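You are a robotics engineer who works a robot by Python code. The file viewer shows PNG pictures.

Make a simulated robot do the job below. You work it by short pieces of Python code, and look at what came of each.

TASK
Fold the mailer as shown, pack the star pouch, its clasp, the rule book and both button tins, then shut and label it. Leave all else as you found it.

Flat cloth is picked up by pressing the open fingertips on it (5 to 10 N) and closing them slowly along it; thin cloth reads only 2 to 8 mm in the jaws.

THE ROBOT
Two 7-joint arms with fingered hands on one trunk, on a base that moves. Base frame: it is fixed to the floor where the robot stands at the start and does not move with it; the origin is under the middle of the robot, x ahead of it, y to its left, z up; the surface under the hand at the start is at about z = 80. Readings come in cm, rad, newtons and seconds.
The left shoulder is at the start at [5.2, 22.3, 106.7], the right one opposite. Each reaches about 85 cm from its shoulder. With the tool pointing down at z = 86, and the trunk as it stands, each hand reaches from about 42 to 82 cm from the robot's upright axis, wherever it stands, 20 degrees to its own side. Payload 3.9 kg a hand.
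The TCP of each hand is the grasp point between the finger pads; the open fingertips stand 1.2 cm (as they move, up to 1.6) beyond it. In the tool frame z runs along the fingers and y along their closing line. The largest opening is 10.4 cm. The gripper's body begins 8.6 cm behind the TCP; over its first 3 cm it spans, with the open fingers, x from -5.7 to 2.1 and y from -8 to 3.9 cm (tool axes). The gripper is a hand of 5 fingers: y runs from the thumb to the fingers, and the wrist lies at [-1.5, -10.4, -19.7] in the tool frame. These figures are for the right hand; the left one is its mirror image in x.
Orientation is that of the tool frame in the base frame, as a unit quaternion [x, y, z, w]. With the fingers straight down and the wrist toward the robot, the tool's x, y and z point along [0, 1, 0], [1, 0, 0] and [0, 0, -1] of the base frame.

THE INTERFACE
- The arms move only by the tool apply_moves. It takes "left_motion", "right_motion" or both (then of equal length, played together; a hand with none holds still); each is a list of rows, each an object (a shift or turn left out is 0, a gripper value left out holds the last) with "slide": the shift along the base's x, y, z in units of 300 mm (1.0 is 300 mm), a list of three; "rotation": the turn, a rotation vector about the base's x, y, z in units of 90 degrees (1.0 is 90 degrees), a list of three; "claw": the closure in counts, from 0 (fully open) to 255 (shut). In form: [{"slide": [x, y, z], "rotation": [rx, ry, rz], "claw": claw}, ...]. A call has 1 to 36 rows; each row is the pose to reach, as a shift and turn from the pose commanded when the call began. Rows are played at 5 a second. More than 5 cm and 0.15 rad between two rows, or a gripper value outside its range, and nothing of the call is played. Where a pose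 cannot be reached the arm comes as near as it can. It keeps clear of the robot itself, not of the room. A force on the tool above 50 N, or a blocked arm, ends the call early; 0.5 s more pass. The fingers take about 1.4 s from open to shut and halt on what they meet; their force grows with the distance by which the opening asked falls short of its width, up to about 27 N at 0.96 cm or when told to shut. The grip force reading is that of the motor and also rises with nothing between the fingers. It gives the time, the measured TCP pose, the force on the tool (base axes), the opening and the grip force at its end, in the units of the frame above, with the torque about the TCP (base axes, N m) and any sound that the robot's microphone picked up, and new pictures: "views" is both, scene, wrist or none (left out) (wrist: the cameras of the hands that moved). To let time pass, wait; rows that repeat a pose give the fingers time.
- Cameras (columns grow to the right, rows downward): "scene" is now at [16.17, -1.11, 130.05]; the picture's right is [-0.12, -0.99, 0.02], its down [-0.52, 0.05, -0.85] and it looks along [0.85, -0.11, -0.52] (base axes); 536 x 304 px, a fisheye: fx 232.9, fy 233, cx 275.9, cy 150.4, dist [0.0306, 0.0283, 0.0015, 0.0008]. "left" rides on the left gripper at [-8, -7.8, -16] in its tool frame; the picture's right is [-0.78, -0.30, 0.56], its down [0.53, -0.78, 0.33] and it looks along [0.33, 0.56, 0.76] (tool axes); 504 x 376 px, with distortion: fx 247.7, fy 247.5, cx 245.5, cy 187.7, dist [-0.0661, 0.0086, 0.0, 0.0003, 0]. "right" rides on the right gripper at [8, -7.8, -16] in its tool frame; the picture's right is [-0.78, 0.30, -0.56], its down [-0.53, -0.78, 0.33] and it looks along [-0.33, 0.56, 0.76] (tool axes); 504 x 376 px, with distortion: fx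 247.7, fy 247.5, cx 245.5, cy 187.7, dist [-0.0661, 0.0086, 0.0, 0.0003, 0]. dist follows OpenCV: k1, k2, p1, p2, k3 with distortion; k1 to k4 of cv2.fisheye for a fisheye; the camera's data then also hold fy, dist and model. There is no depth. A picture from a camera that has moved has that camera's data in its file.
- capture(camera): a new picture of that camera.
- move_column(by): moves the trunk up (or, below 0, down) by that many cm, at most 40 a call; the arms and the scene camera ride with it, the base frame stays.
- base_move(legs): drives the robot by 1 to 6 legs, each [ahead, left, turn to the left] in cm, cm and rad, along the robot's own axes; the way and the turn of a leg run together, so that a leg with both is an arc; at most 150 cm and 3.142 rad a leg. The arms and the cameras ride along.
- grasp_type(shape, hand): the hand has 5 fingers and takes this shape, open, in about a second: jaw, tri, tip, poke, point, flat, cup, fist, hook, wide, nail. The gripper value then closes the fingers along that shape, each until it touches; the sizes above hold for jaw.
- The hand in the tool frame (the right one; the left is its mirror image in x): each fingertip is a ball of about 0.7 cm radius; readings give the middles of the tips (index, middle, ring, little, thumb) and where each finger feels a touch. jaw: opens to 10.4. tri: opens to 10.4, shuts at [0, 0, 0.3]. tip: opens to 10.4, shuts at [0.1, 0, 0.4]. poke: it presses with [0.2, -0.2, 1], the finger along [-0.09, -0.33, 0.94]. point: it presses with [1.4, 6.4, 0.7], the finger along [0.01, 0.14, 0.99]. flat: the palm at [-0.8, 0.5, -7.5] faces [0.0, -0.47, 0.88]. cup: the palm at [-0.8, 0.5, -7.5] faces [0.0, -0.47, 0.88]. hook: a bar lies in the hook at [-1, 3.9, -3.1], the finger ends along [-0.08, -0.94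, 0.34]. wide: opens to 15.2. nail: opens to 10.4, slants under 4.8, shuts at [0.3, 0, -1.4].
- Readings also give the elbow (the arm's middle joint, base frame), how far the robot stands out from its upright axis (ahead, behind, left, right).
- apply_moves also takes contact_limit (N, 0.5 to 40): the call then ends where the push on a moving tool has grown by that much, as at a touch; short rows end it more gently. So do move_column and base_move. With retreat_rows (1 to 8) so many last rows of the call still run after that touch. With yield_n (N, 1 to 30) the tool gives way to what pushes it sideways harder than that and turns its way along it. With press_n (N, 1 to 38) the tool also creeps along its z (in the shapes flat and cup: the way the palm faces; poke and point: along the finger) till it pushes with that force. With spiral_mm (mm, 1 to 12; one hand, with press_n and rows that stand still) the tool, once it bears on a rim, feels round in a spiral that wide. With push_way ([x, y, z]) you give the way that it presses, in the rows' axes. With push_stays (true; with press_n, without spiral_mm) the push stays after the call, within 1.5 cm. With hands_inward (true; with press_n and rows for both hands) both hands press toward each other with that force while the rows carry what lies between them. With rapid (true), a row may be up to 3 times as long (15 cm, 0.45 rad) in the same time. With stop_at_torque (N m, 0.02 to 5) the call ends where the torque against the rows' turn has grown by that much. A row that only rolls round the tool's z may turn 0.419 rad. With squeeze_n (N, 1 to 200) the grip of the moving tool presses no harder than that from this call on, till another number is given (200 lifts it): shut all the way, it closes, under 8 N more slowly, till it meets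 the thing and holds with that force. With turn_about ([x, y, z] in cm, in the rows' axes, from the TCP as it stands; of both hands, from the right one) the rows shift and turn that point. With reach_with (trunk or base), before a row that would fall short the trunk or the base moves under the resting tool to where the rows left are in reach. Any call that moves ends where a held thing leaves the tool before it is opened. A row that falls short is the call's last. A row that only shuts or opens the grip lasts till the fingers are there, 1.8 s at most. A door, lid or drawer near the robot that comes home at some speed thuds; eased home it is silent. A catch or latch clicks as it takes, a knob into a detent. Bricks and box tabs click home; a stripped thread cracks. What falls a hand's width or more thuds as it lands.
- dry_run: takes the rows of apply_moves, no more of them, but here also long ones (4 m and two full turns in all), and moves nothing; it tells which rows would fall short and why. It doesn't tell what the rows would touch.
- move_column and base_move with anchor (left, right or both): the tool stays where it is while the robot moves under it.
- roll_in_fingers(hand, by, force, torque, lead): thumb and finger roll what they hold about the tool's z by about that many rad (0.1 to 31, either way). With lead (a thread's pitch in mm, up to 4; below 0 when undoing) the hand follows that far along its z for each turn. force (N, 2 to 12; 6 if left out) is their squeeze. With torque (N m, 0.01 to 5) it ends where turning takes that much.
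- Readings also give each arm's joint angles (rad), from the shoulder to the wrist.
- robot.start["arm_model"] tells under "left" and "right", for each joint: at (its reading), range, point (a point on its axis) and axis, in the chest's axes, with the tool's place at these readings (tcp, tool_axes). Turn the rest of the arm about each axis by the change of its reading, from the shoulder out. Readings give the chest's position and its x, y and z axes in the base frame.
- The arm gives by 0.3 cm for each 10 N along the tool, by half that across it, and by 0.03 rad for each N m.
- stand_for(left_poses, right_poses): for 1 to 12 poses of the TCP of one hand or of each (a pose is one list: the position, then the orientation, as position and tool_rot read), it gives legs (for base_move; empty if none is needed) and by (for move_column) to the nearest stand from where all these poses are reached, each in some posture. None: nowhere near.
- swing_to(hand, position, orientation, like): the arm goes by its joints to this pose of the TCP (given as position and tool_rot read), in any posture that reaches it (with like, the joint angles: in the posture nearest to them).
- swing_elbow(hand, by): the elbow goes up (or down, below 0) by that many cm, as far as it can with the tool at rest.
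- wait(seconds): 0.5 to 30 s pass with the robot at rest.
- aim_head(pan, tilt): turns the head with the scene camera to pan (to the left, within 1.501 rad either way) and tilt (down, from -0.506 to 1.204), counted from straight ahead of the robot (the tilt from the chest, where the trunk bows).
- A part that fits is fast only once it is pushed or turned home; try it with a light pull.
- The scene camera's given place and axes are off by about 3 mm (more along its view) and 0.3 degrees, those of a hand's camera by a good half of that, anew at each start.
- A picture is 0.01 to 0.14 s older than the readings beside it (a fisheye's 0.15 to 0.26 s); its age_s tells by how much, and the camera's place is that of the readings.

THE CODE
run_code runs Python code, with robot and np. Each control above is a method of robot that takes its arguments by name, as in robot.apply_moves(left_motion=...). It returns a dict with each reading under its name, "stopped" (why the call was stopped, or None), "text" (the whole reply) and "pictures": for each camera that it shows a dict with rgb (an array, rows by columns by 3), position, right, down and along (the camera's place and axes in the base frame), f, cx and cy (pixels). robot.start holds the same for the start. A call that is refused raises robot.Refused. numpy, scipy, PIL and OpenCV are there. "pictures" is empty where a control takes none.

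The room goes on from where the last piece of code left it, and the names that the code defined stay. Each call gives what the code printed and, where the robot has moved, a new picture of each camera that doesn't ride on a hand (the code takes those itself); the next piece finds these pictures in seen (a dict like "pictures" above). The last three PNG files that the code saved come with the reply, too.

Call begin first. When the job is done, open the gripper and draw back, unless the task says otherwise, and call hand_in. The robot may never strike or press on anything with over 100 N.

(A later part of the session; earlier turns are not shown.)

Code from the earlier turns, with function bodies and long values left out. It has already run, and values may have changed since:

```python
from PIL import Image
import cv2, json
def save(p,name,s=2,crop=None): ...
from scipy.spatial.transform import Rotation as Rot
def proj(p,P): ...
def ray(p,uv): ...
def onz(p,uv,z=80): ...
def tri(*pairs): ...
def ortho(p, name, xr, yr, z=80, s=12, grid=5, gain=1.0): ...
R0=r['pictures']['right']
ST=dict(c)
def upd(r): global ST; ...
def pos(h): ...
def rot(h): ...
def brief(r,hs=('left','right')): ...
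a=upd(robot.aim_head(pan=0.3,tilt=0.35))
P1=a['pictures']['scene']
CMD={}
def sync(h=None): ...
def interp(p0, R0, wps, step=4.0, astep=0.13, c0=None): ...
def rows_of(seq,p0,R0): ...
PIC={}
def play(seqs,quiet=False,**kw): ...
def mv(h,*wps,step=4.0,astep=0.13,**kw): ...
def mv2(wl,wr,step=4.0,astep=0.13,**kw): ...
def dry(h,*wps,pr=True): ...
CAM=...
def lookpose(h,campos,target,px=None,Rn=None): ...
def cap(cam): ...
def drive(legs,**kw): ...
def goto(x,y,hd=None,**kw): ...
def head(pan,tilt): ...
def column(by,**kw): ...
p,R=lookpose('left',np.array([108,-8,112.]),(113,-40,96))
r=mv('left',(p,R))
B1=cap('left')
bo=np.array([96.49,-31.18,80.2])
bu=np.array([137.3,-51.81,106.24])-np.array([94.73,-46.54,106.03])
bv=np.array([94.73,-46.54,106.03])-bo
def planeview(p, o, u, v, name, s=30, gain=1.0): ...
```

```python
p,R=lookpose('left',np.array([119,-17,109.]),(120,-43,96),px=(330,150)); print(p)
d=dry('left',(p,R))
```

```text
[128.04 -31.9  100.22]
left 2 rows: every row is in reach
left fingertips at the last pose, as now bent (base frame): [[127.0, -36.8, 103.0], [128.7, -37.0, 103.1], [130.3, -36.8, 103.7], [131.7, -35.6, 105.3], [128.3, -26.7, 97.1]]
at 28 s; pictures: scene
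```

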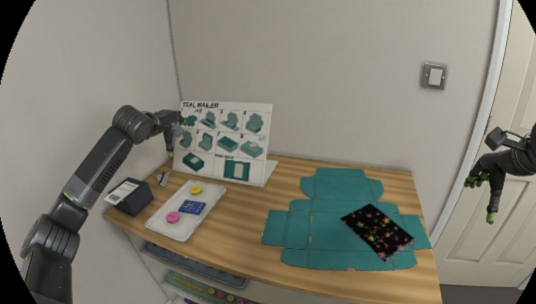

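```python
p,R=lookpose('left',np.array([120,-20,108.]),(121,-43,97),px=(330,150))
r=mv('left',(p,R)); B2=cap('left')
planeview(B2,bo+bu+bv,-bu*0.75,-bv*0.7,'a.png',s=45,gain=1.3)
r=mv('left',(p+np.array([-13,2,0]),R)); B3=cap('left')
planeview(B3,bo+bu*0.6+bv,-bu*0.65,-bv*1.02,'b.png',s=40,gain=1.3);
```

```text
t=29.5 stopped=None
 l p=[127.53, -32.91, 100.12] q=[0.961, -0.005, 0.062, 0.27] F=[0.2, -0.6, 0.3] T=[0.0, 0.0, 0.0] gap=10.37 gf=0.0
  # left hand out of reach, approached as far as the arm can: row 5 (row 5: the arm is stretched; short by 2.6 cm and 0.017 rad)
  # left joints allow a turn about the tool's z of: [0.0, 0.0]
t=30.6 stopped=None
 l p=[115.97, -32.82, 99.63] q=[0.959, -0.015, 0.058, 0.276] F=[-0.5, 0.2, -0.5] T=[0.01, -0.03, -0.04] gap=10.37 gf=0.1
  # left joints allow a turn about the tool's z of: [0.524, -1.396]
at 31 s; pictures: scene, a.png, b.png
```

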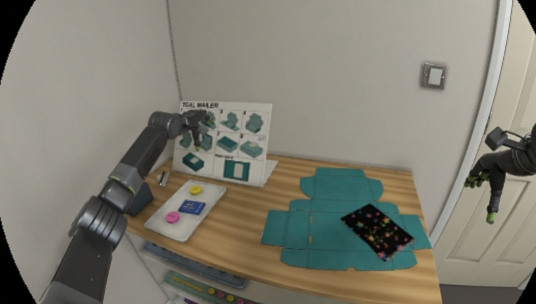

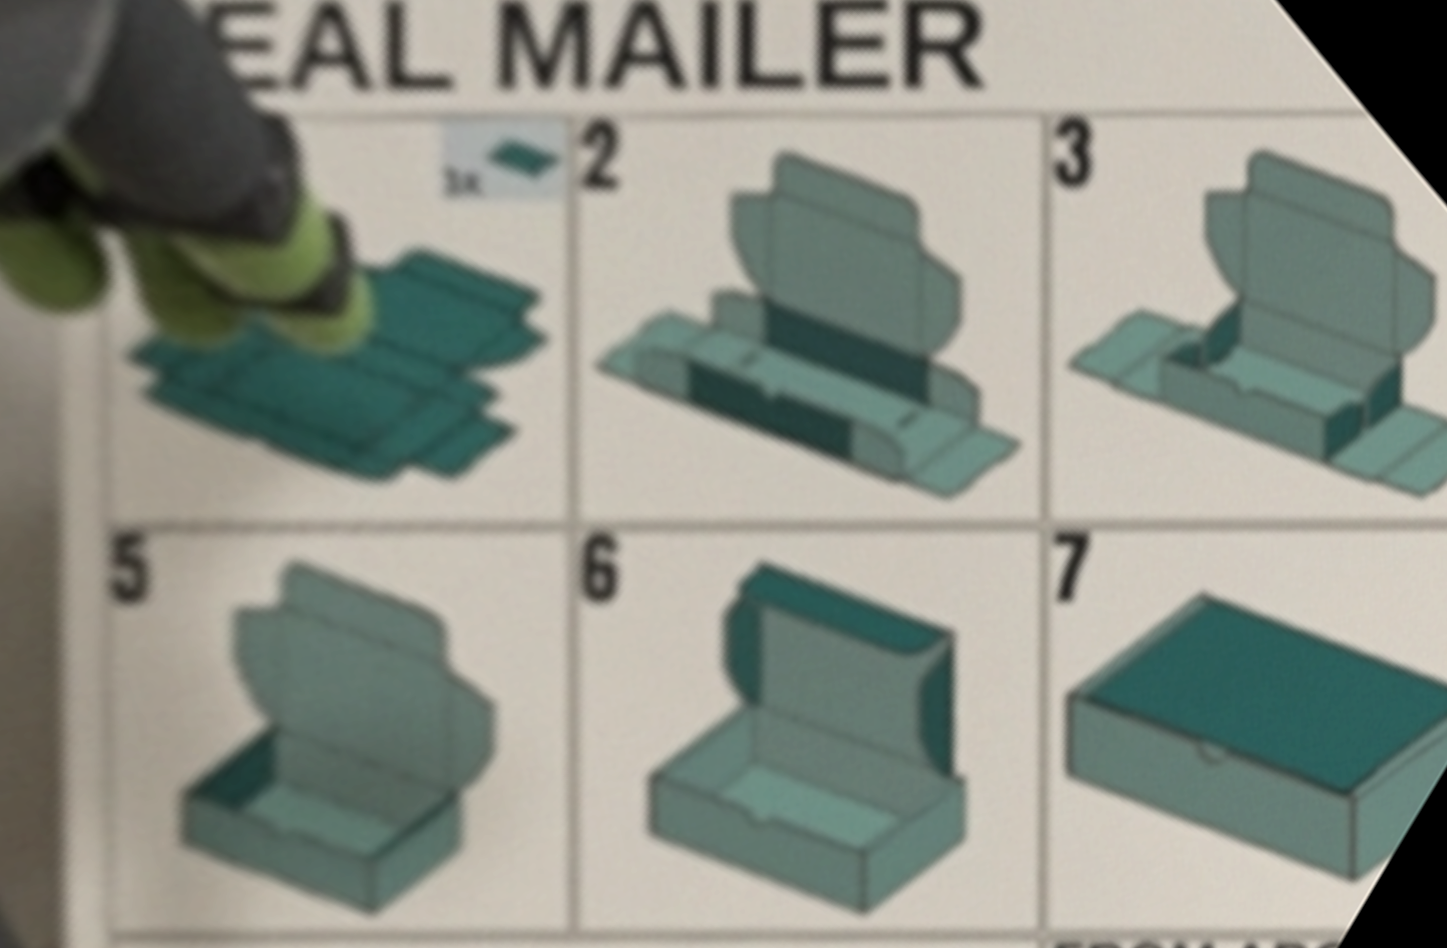

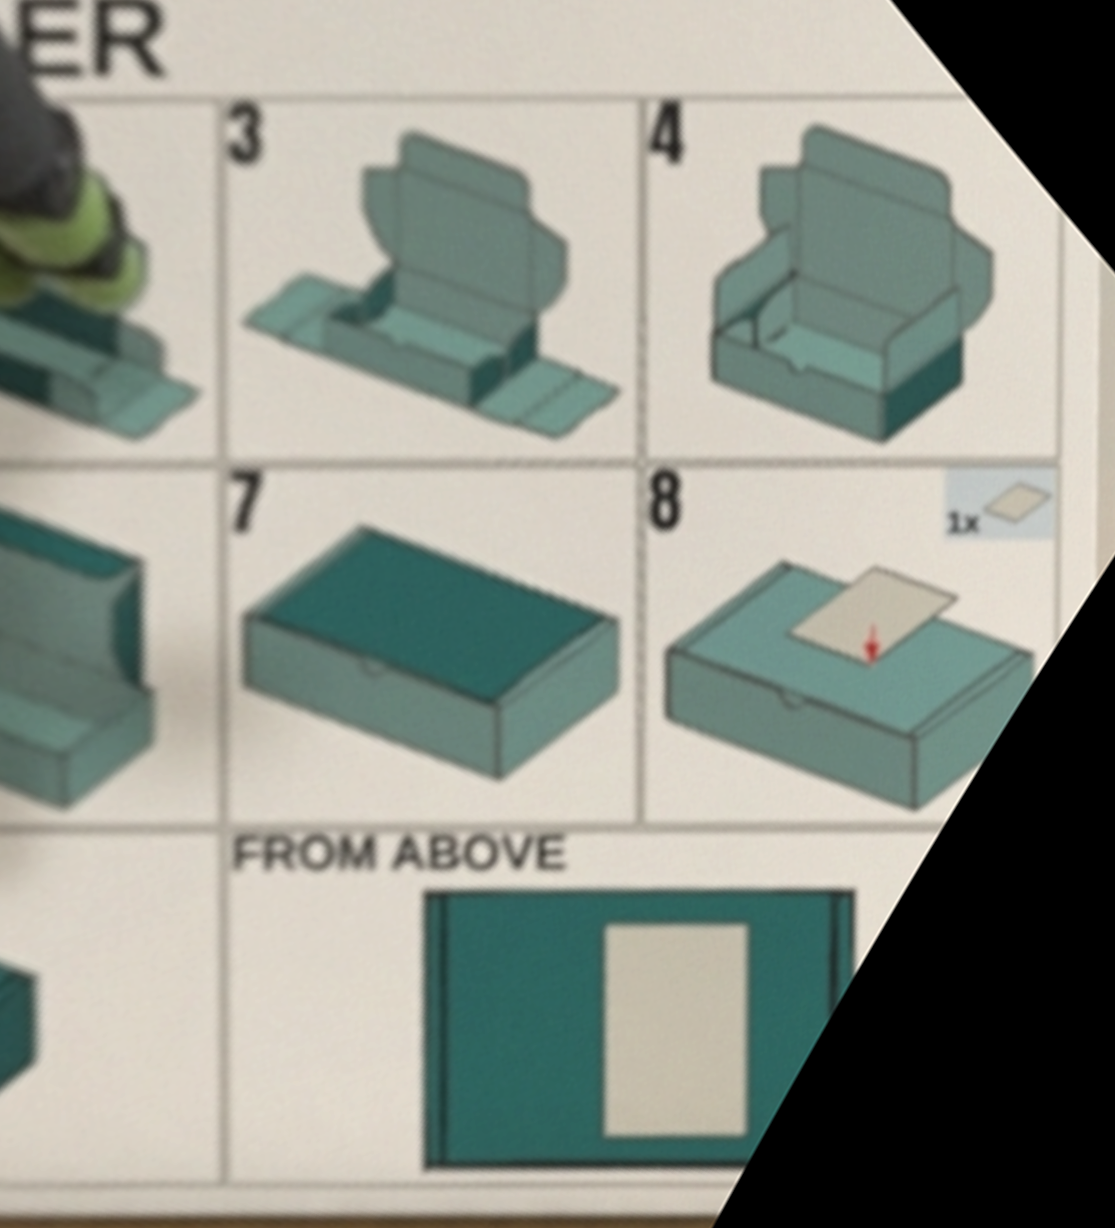

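```python
def Rdown(yaw,tilt=0,roll=0):
    # tool z down, tool y (thumb->fingers) along heading yaw (deg); tilt>0: fingers point forward (wrist lower/back); roll about heading axis
    a=np.radians(yaw); f=np.array([np.cos(a),np.sin(a),0]); l=np.array([-np.sin(a),np.cos(a),0])
    R=Rot.from_matrix(np.array([l,f,[0,0,-1]]).T)
    return Rot.from_rotvec(f*np.radians(roll))*Rot.from_rotvec(-l*np.radians(tilt))*R
p,R=lookpose('left',np.array([122,-8,116.]),(128,-16,80),px=(330,170),Rn=Rdown(-80)); print(p,R.as_matrix())
d=dry('left',((116,-18,104),None),(p,R))
```

```text
[132.04  -9.31  99.32] [[ 0.97  0.23  0.03]
 [ 0.21 -0.94  0.27]
 [ 0.09 -0.26 -0.96]]
left 4 rows: every row is in reach
left fingertips at the last pose, as now bent (base frame): [[132.7, -14.7, 97.6], [134.4, -14.4, 97.7], [136.1, -14.3, 98.2], [137.4, -14.2, 100.2], [130.7, -3.6, 100.8]]
at 31 s; pictures: scene
```

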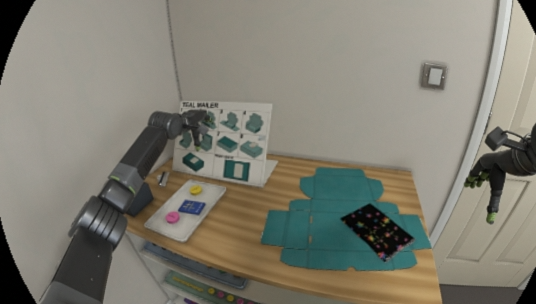

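```python
r=mv('left',((116,-18,104),None),(p,R)); T1=cap('left'); save(T1,'a.png',2.5)
p2,R2=lookpose('left',np.array([128,-12,116.]),(140,-22,80),px=(330,170),Rn=Rdown(-30)); print(p2)
d=dry('left',(p2,R2))
```

```text
t=33.2 stopped=None
 l p=[131.95, -9.33, 99.26] q=[0.985, 0.11, 0.026, -0.133] F=[-0.2, -0.5, 1.0] T=[0.04, 0.01, 0.0] gap=10.37 gf=0.1
  # left joints allow a turn about the tool's z of: [0.524, -1.571]
[136.72  -9.73  98.69]
left 2 rows: every row is in reach
left fingertips at the last pose, as now bent (base frame): [[141.2, -13.3, 98.0], [142.2, -11.9, 97.8], [143.2, -10.5, 98.0], [144.0, -9.1, 99.8], [131.7, -6.5, 99.2]]
at 33 s; pictures: scene, a.png
```

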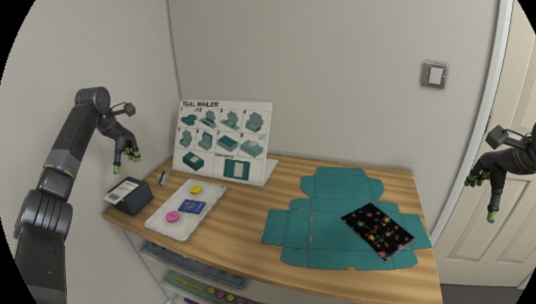

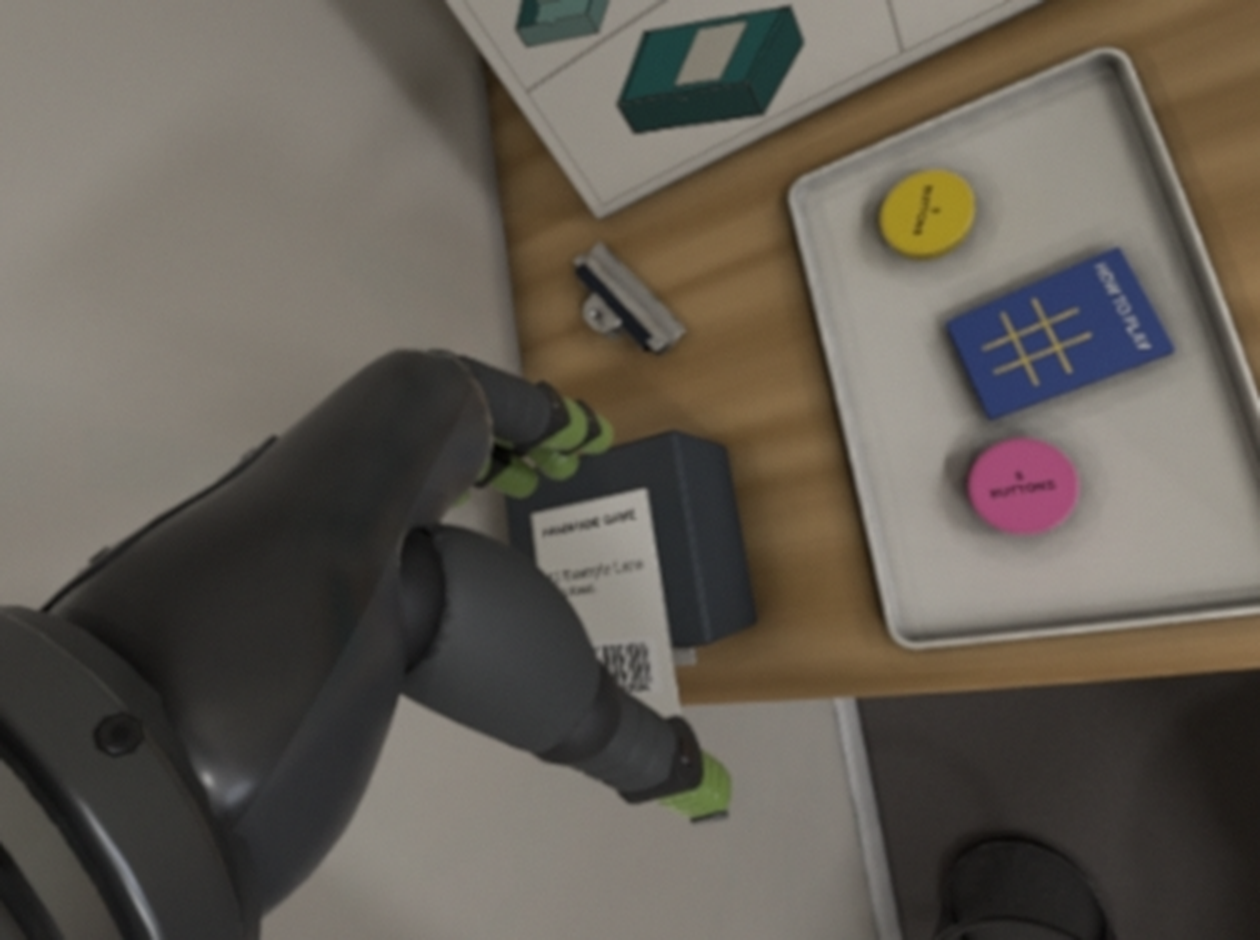

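```python
p2,R2=lookpose('left',np.array([124,-14,107.]),(140,-26,80),px=(330,150),Rn=Rdown(-75)); print(p2,R2.as_matrix())
d=dry('left',(p2,R2))
ortho(T1,'a.png',(105,152),(-40,5),z=80,s=22,gain=1.3);
```

```text
[138.91 -15.04  94.45] [[ 0.84  0.46  0.29]
 [ 0.43 -0.89  0.15]
 [ 0.33 -0.   -0.95]]
left 2 rows: every row is in reach
left fingertips at the last pose, as now bent (base frame): [[141.1, -20.3, 94.1], [142.6, -19.7, 94.5], [144.0, -19.1, 95.5], [144.5, -18.5, 97.8], [136.3, -9.7, 94.4]]
at 33 s; pictures: scene, a.png
```

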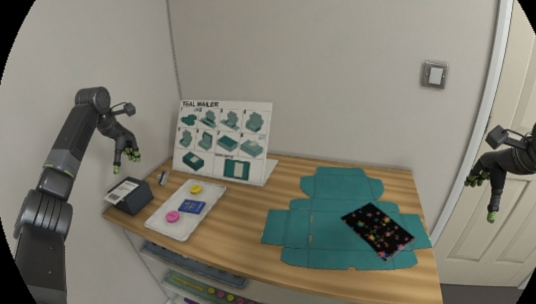

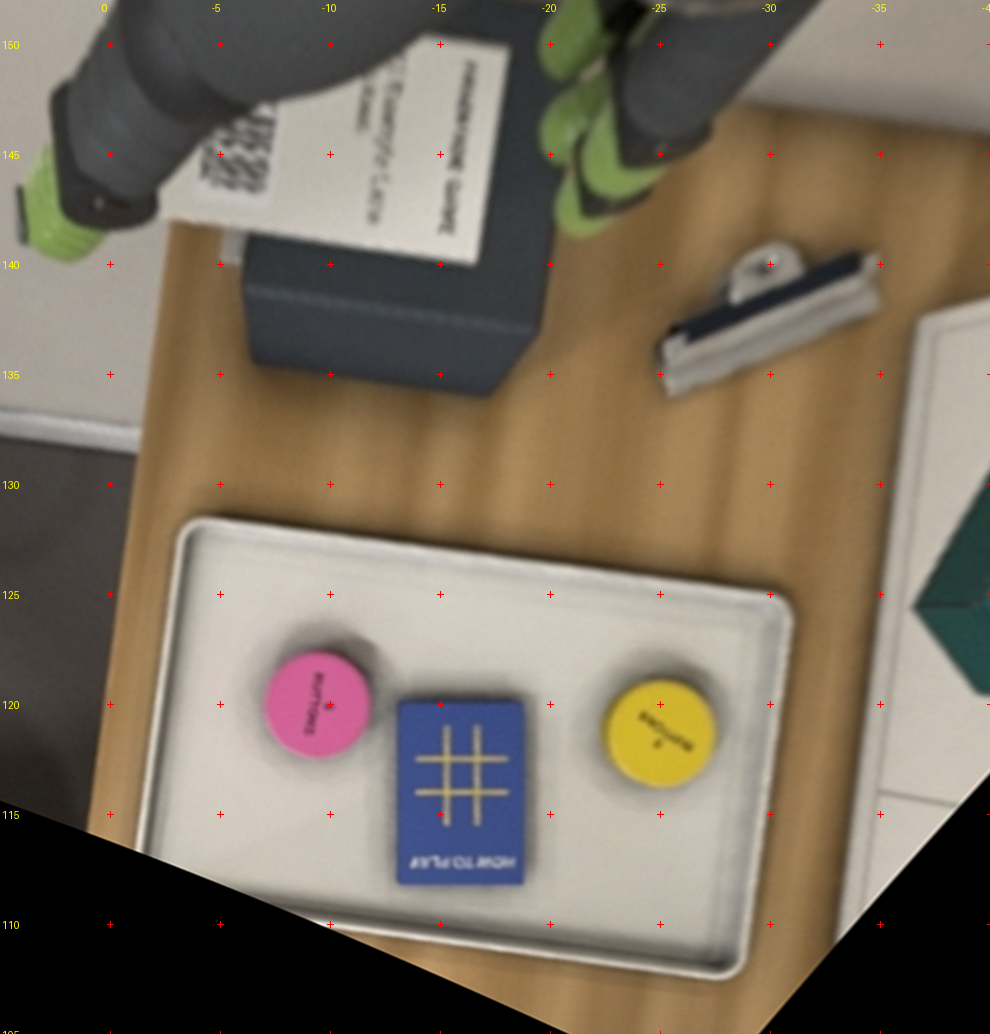

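```python
p2,R2=lookpose('left',np.array([123,-20,106.]),(137,-30,80),px=(330,170),Rn=Rdown(-75)); print(p2,R2.as_matrix())
d=dry('left',(p2,R2))
if p2[0]<138 and p2[2]>91:
    mv('left',(p2,R2)); T2=cap('left'); save(T2,'a.png',2.5); u=proj(T2,(137,-30,81)); save(T2,'b.png',8,(int(u[0])-65,int(u[1])-55,int(u[0])+65,int(u[1])+55))
```

```text
[137.37 -21.93  92.93] [[ 0.87  0.41  0.26]
 [ 0.39 -0.91  0.13]
 [ 0.29 -0.01 -0.96]]
left 2 rows: left hand would fall short: row 2 (row 2: joint 4 at its end (1 is at the shoulder); short by 3.0 cm and 0.07 rad; the last pose is in reach with the trunk moved by -10.0 cm; with reach_with the robot looks for a place from which the rows are in reach)
left fingertips at the last pose, as now bent (base frame): [[139.3, -27.3, 92.6], [140.8, -26.7, 93.0], [142.2, -26.2, 93.8], [142.9, -25.6, 96.1], [135.0, -16.4, 92.9]]
t=34.9 stopped=None
 l p=[136.07, -19.59, 94.04] q=[0.972, 0.193, 0.123, -0.052] F=[0.1, 0.5, 0.4] T=[0.04, -0.04, -0.01] gap=10.38 gf=0.0
  # left hand out of reach, approached as far as the arm can: row 4 (row 4: the arm is stretched; short by 2.8 cm and 0.052 rad)
  # left joints allow a turn about the tool's z of: [0.0, -0.524]
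at 35 s; pictures: scene, a.png, b.png
```

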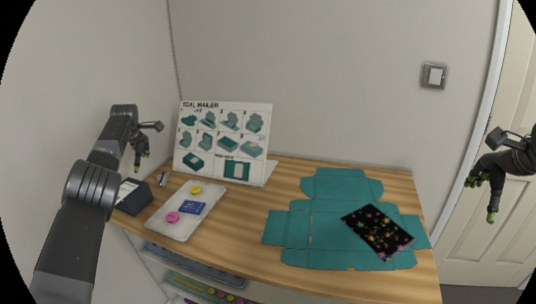

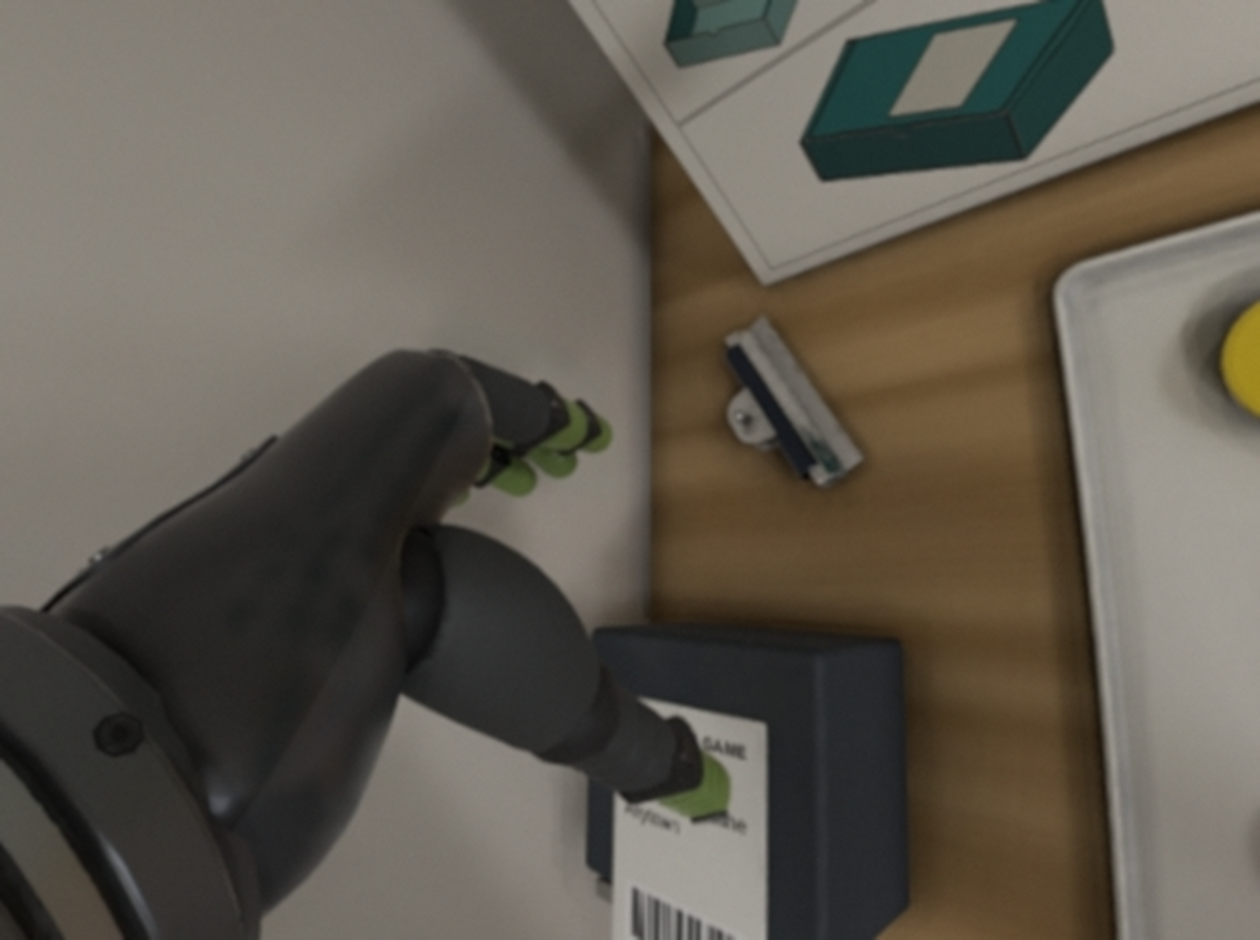

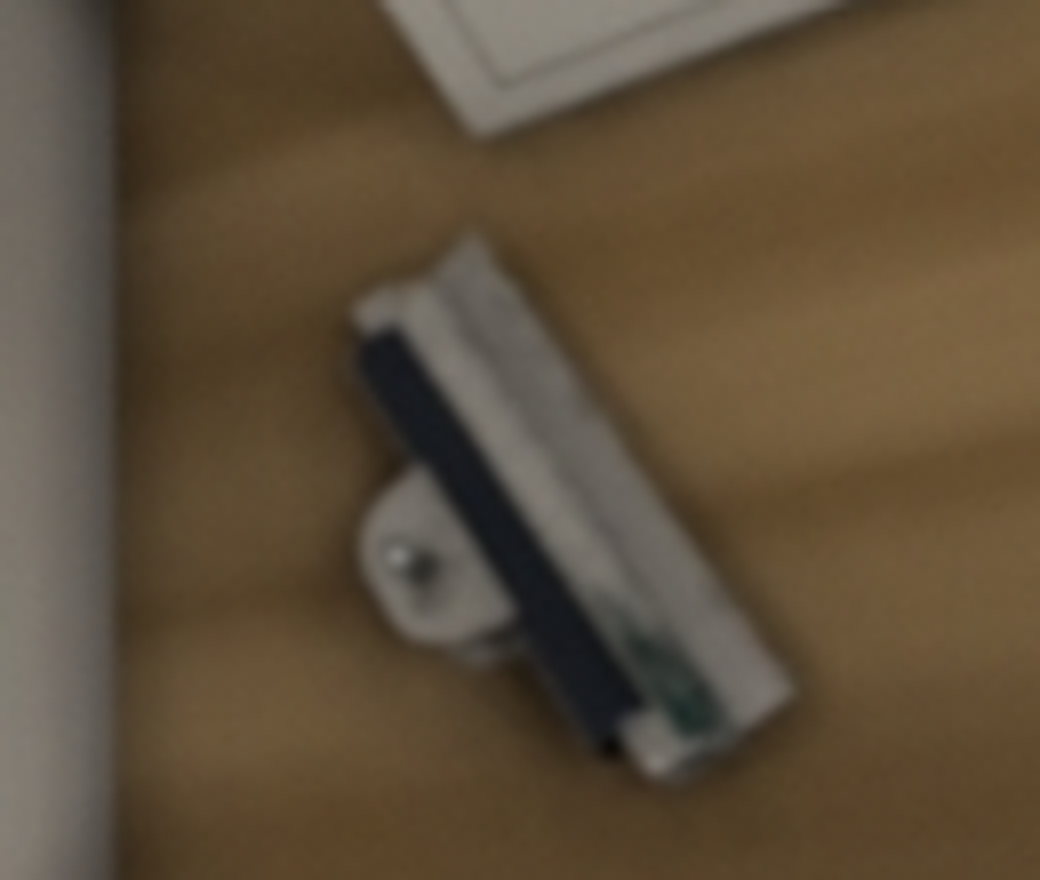

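```python
mv('left',((122,-8,102),None),((100,-3,100),Rdown(-97)))
p2,R2=lookpose('right',np.array([54,-1,104.]),(56,-11,80),px=(165,170),Rn=Rdown(-97)); print(p2,R2.as_matrix())
d=dry('right',(p2,R2))
```

```text
t=38.8 stopped=None
 l p=[100.14, -2.83, 99.91] q=[0.998, -0.065, -0.003, 0.001] F=[0.5, 0.7, 0.1] T=[0.0, -0.02, 0.0] gap=10.38 gf=0.0
  # left joints allow a turn about the tool's z of: [3.316, -2.618]
[48.22 -6.42 86.17] [[ 0.99 -0.04  0.15]
 [-0.06 -0.99  0.12]
 [ 0.15 -0.12 -0.98]]
right 2 rows: every row is in reach
right fingertips at the last pose, as now bent (base frame): [[48.6, -12.0, 85.2], [46.9, -12.0, 84.9], [45.2, -12.0, 85.0], [43.4, -11.9, 86.7], [48.4, -0.4, 86.7]]
at 39 s; pictures: scene
```

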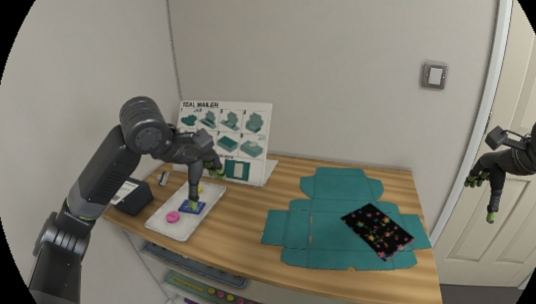

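```python
mv('right',(p2,R2)); C1=cap('right'); save(C1,'a.png',2.5)
ortho(C1,'b.png',(40,75),(-30,5),z=80.5,s=30,gain=1.6);
```

```text
t=41.0 stopped=None
 r p=[48.3, -6.38, 85.88] q=[0.995, -0.024, 0.076, -0.06] F=[0.3, -0.1, 0.2] T=[-0.01, 0.0, -0.01] gap=10.35 gf=0.0
  # right joints allow a turn about the tool's z of: [2.269, -1.92]
at 41 s; pictures: scene, a.png, b.png
```

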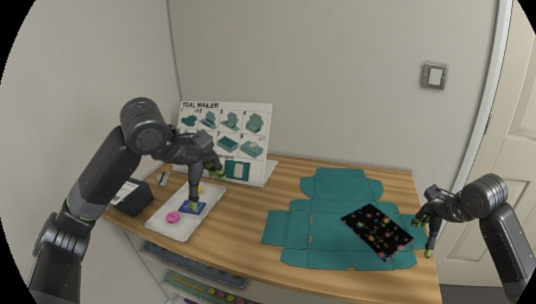

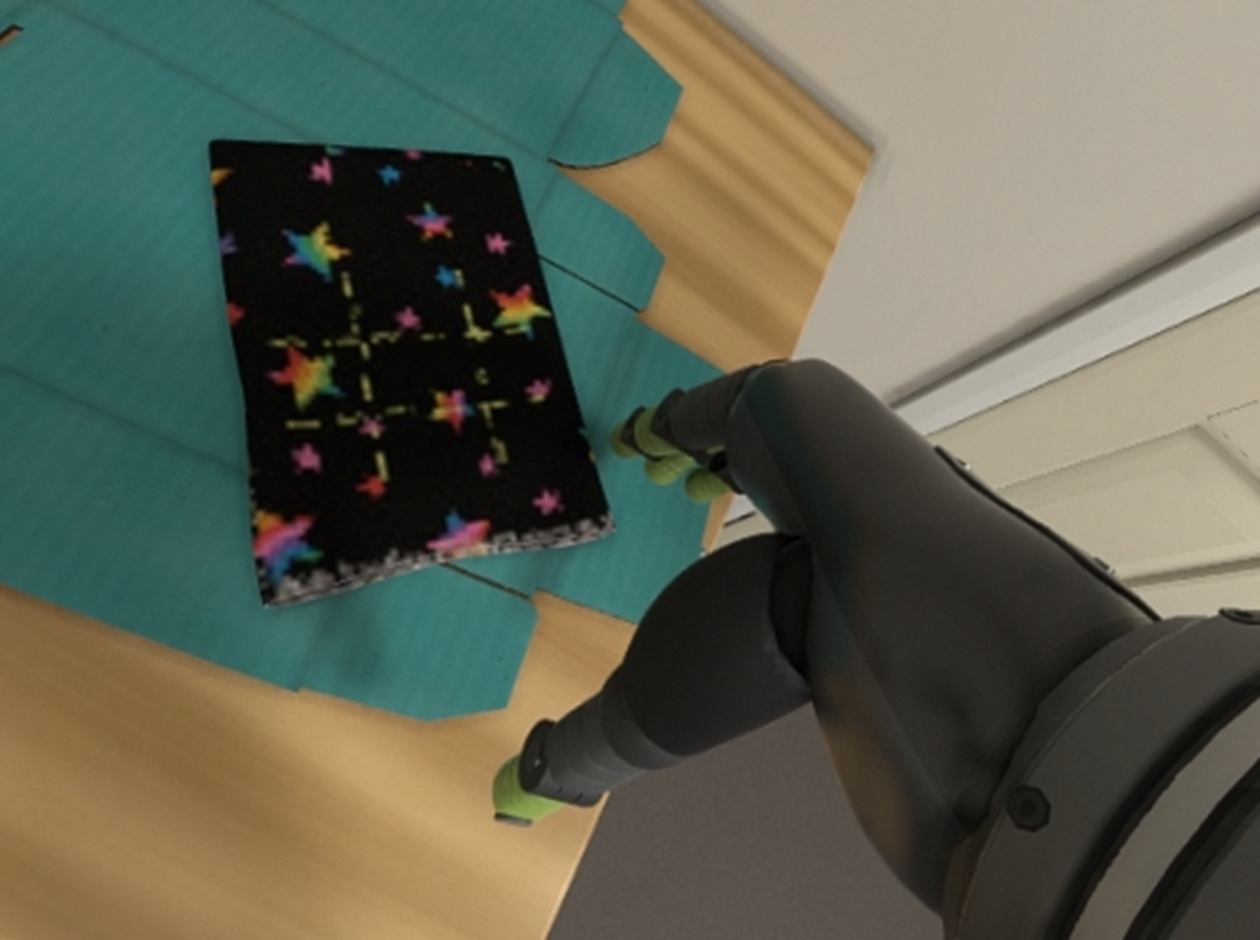

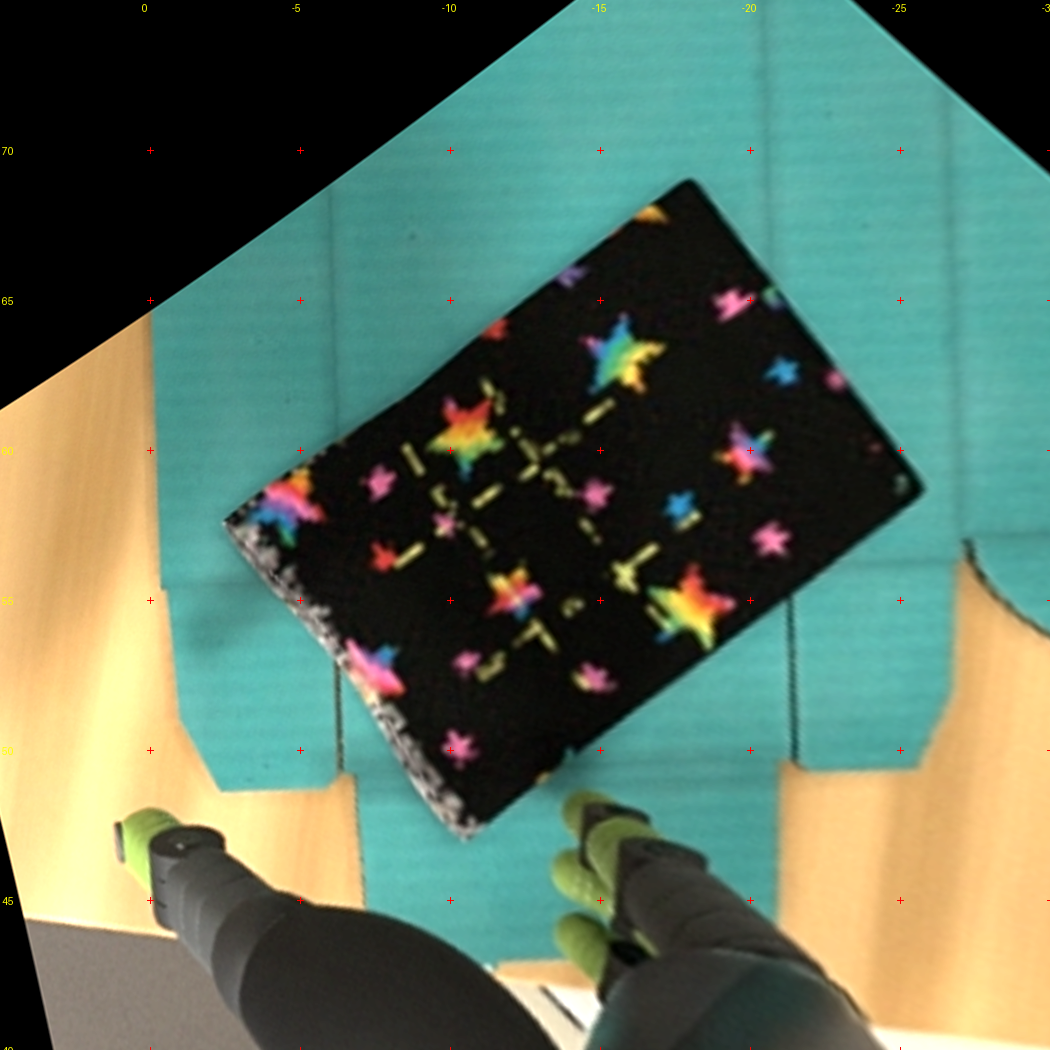

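```python
mv('right',((45,0,100),Rdown(-97)))
p2,R2=lookpose('left',np.array([68,14,90.]),(58,-10,80),px=(330,170),Rn=Rdown(-110,45)); print(p2,R2.as_matrix())
d=dry('left',((85,5,100),None),(p2,R2))
```

```text
t=42.3 stopped=None
 r p=[44.97, 0.18, 99.8] q=[0.998, -0.062, 0.001, -0.001] F=[0.2, -0.3, 0.4] T=[0.01, 0.01, -0.01] gap=10.35 gf=0.1
  # right joints allow a turn about the tool's z of: [2.618, -2.793]
[68.66 -4.04 82.58] [[ 0.92 -0.29 -0.27]
 [-0.4  -0.71 -0.58]
 [-0.02  0.64 -0.77]]
left 5 rows: every row is in reach
left fingertips at the last pose, as now bent (base frame): [[66.6, -8.0, 86.3], [68.1, -8.8, 86.2], [69.7, -9.3, 86.6], [71.7, -8.6, 87.8], [70.6, 0.1, 78.8]]
at 42 s; pictures: scene
```

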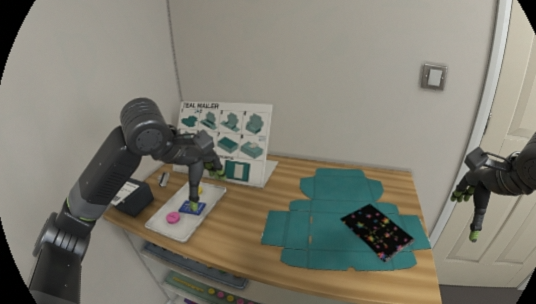

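```python
p2,R2=lookpose('left',np.array([68,18,91.]),(58,-10,80),px=(360,240),Rn=Rdown(-110,45)); print(p2,R2.as_matrix())
th=p2+R2.apply([0,-5.9,0.2]); print(th)
if th[2]>82.5:
    d=dry('left',((85,5,100),None),(p2,R2))
    mv('left',((85,5,100),None),(p2,R2)); C2=cap('left'); save(C2,'a.png',2.5)
    u=proj(C2,(58,-12,80)); save(C2,'b.png',6,(int(u[0])-100,int(u[1])-70,int(u[0])+100,int(u[1])+70))
```

```text
[68.18 -1.36 88.53] [[ 0.92 -0.21 -0.34]
 [-0.4  -0.51 -0.76]
 [-0.02  0.83 -0.55]]
[69.35  1.51 83.5 ]
left 5 rows: every row is in reach
left fingertips at the last pose, as now bent (base frame): [[66.5, -4.2, 93.4], [68.0, -5.1, 93.4], [69.7, -5.5, 93.7], [71.8, -4.5, 94.5], [69.6, 1.5, 83.7]]
t=46.0 stopped=None
 l p=[68.28, -1.32, 88.64] q=[0.864, -0.178, -0.103, 0.461] F=[-1.1, 0.6, 0.5] T=[-0.01, 0.0, 0.01] gap=10.38 gf=0.1
  # left joints allow a turn about the tool's z of: [3.316, -1.745]
at 46 s; pictures: scene, a.png, b.png
```

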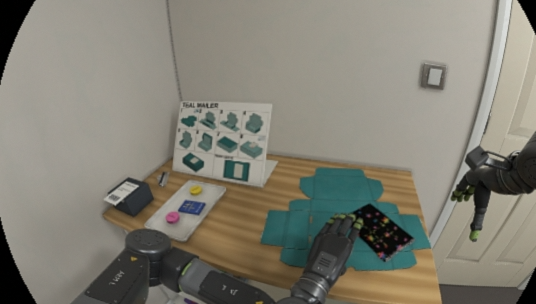

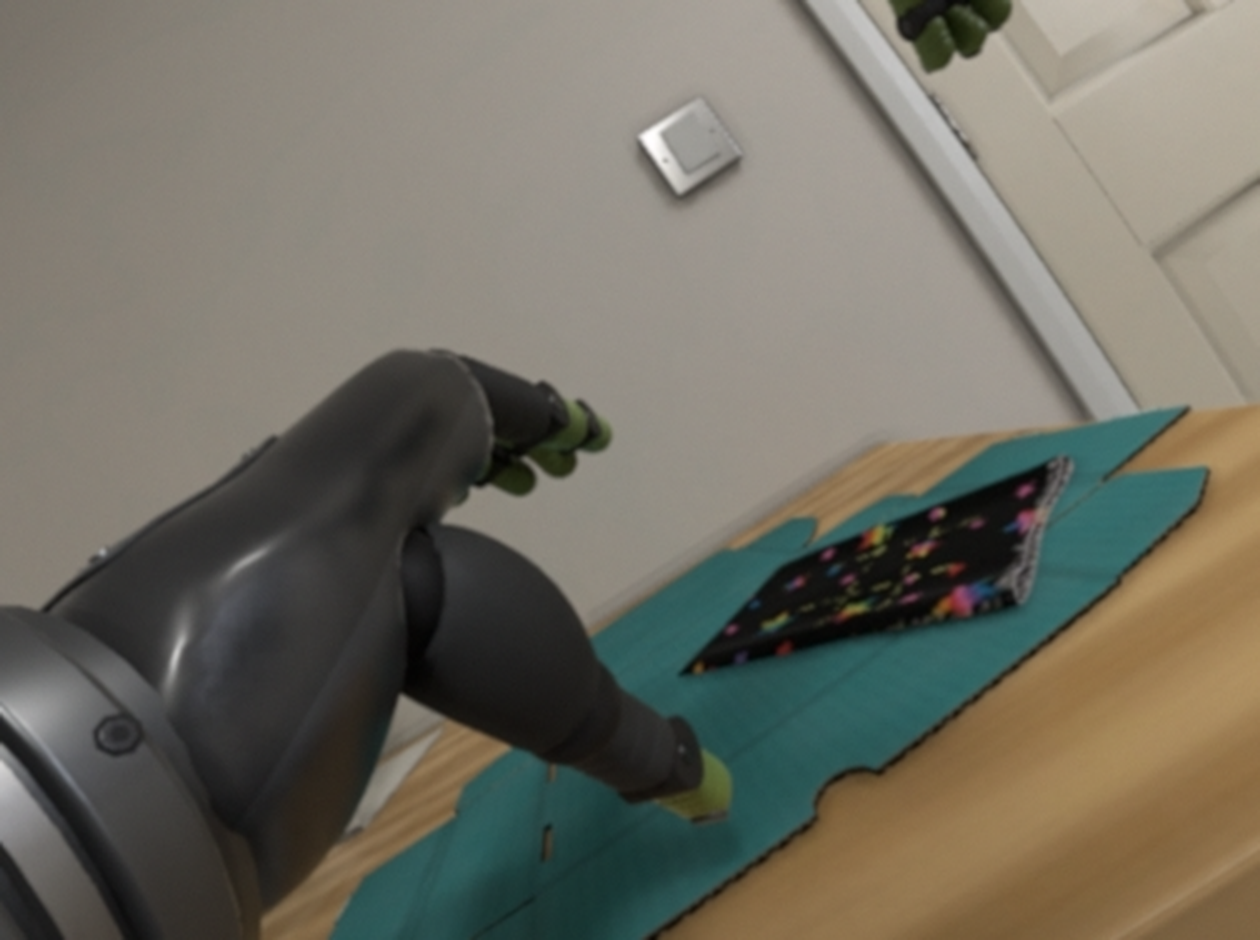

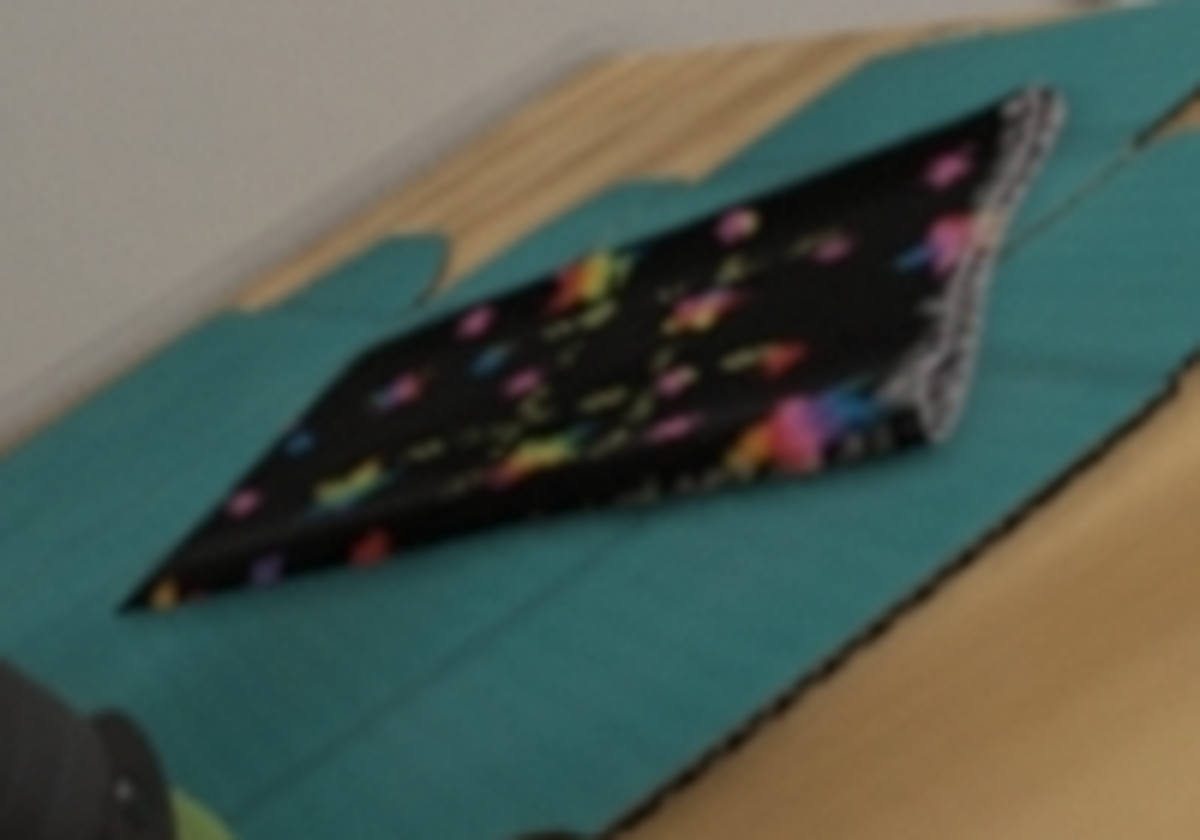

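```python
print(ST['left_elbow'],ST['left_joint angles'])
ox,oy=int(u[0])-100,int(u[1])-70
def c2(x,y): return (ox+x/6-.5,oy+y/6-.5)
def s25(x,y): return (x/2.5-.5,y/2.5-.5)
for nm,a,b in [('big',(305,375),(540,452)),('blue',(315,250),(350,487)),('mid',(452,407),(700,310)),('right',(517,310),(588,278)),('pink',(430,220),(398,390)),('pk2',(547,500),(948,168)),('red',(372,487),(780,357)),('pk3',(306,457),(675,428)),('pk4',(407,318),(522,383)),('pk5',(321,172),(243,502)),('corner',(211,142),(118,610)),('corner2',(265,605),(935,440)),('ear',(508,705),(6*(1207/2.5-ox),6*(468/2.5-oy))),('notch',(300,690),(6*(1120/2.5-ox),6*(580/2.5-oy)))]:
    print(nm,tri((C1,s25(*a)),(C2,c2(*b))))
mv('left',((85,5,100),None),((92,0,100),Rdown(-97)))
print(ST['left_elbow'],ST['left_joint angles'])
```

```text
[108.67, 13.87, 94.17] [1.278, 0.503, -1.695, 2.138, -0.579, -1.377, 1.663]
big (array([ 60.24, -10.19,  81.13]), [0.21, 0.21])
blue (array([ 62.8 , -15.32,  81.01]), [0.1, 0.1])
mid (array([ 55.15, -11.92,  80.92]), [0.1, 0.1])
right (array([ 54.71, -17.39,  81.22]), [0.07, 0.07])
pink (array([ 59.79, -19.42,  81.08]), [0.12, 0.12])
pk2 (array([ 50.09, -10.04,  81.  ]), [0.2, 0.2])
red (array([56.29, -7.54, 80.94]), [0.12, 0.12])
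pk3 (array([58.71, -7.44, 81.07]), [0.17, 0.17])
pk4 (array([ 58.4 , -14.55,  80.97]), [0.1, 0.1])
pk5 (array([ 64.63, -18.9 ,  81.05]), [0.03, 0.03])
corner (array([ 68.67, -17.6 ,  80.96]), [0.05, 0.05])
corner2 (array([57.42, -2.38, 80.77]), [0.17, 0.17])
ear (array([48.44, -2.36, 80.48]), [0.17, 0.17])
notch (array([55.19, -0.37, 80.44]), [0.17, 0.17])
t=48.0 stopped=None
 l p=[78.27, 2.35, 95.57] q=[0.863, -0.178, -0.103, 0.461] F=[-0.6, -0.4, 0.1] T=[-0.02, 0.01, -0.02] gap=10.38 gf=0.0
  # left hand out of reach, approached as far as the arm can: row 4 (row 4: joint 4 at its end (1 is at the shoulder); short by 1.5 cm and 0.0 rad)
  # left joints allow a turn about the tool's z of: [1.745, -1.571]
[118.86, 17.97, 99.62] [1.391, 0.869, -1.658, 2.512, -0.463, -1.353, 1.625]
at 48 s; pictures: scene
```

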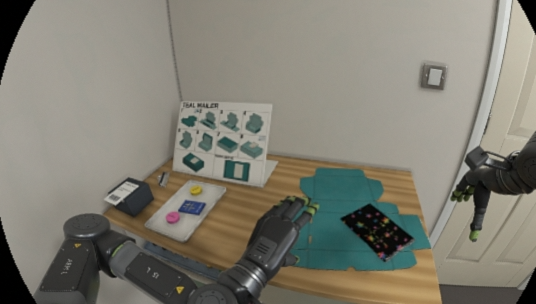

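```python
mv('left',((84,-2,99),Rdown(-97,20)),((92,0,100),Rdown(-97)))
goto(74,72)
a=head(0.3,0.8); save(a,'a.png',2.5)
a=head(-0.3,0.8); save(a,'b.png',2.5)
```

```text
t=48.7 stopped=None
 l p=[78.44, 2.11, 95.63] q=[0.865, -0.179, -0.102, 0.457] F=[-0.3, 1.2, 0.3] T=[0.0, -0.02, 0.02] gap=10.38 gf=0.0
  # left hand out of reach, approached as far as the arm can: row 1 (row 1: joint 4 at its end (1 is at the shoulder); short by 1.2 cm and 0.105 rad)
  # left joints allow a turn about the tool's z of: [1.745, -1.571]
base [73.42, 71.96, -1.686] None
at 54 s; pictures: scene, a.png, b.png
```

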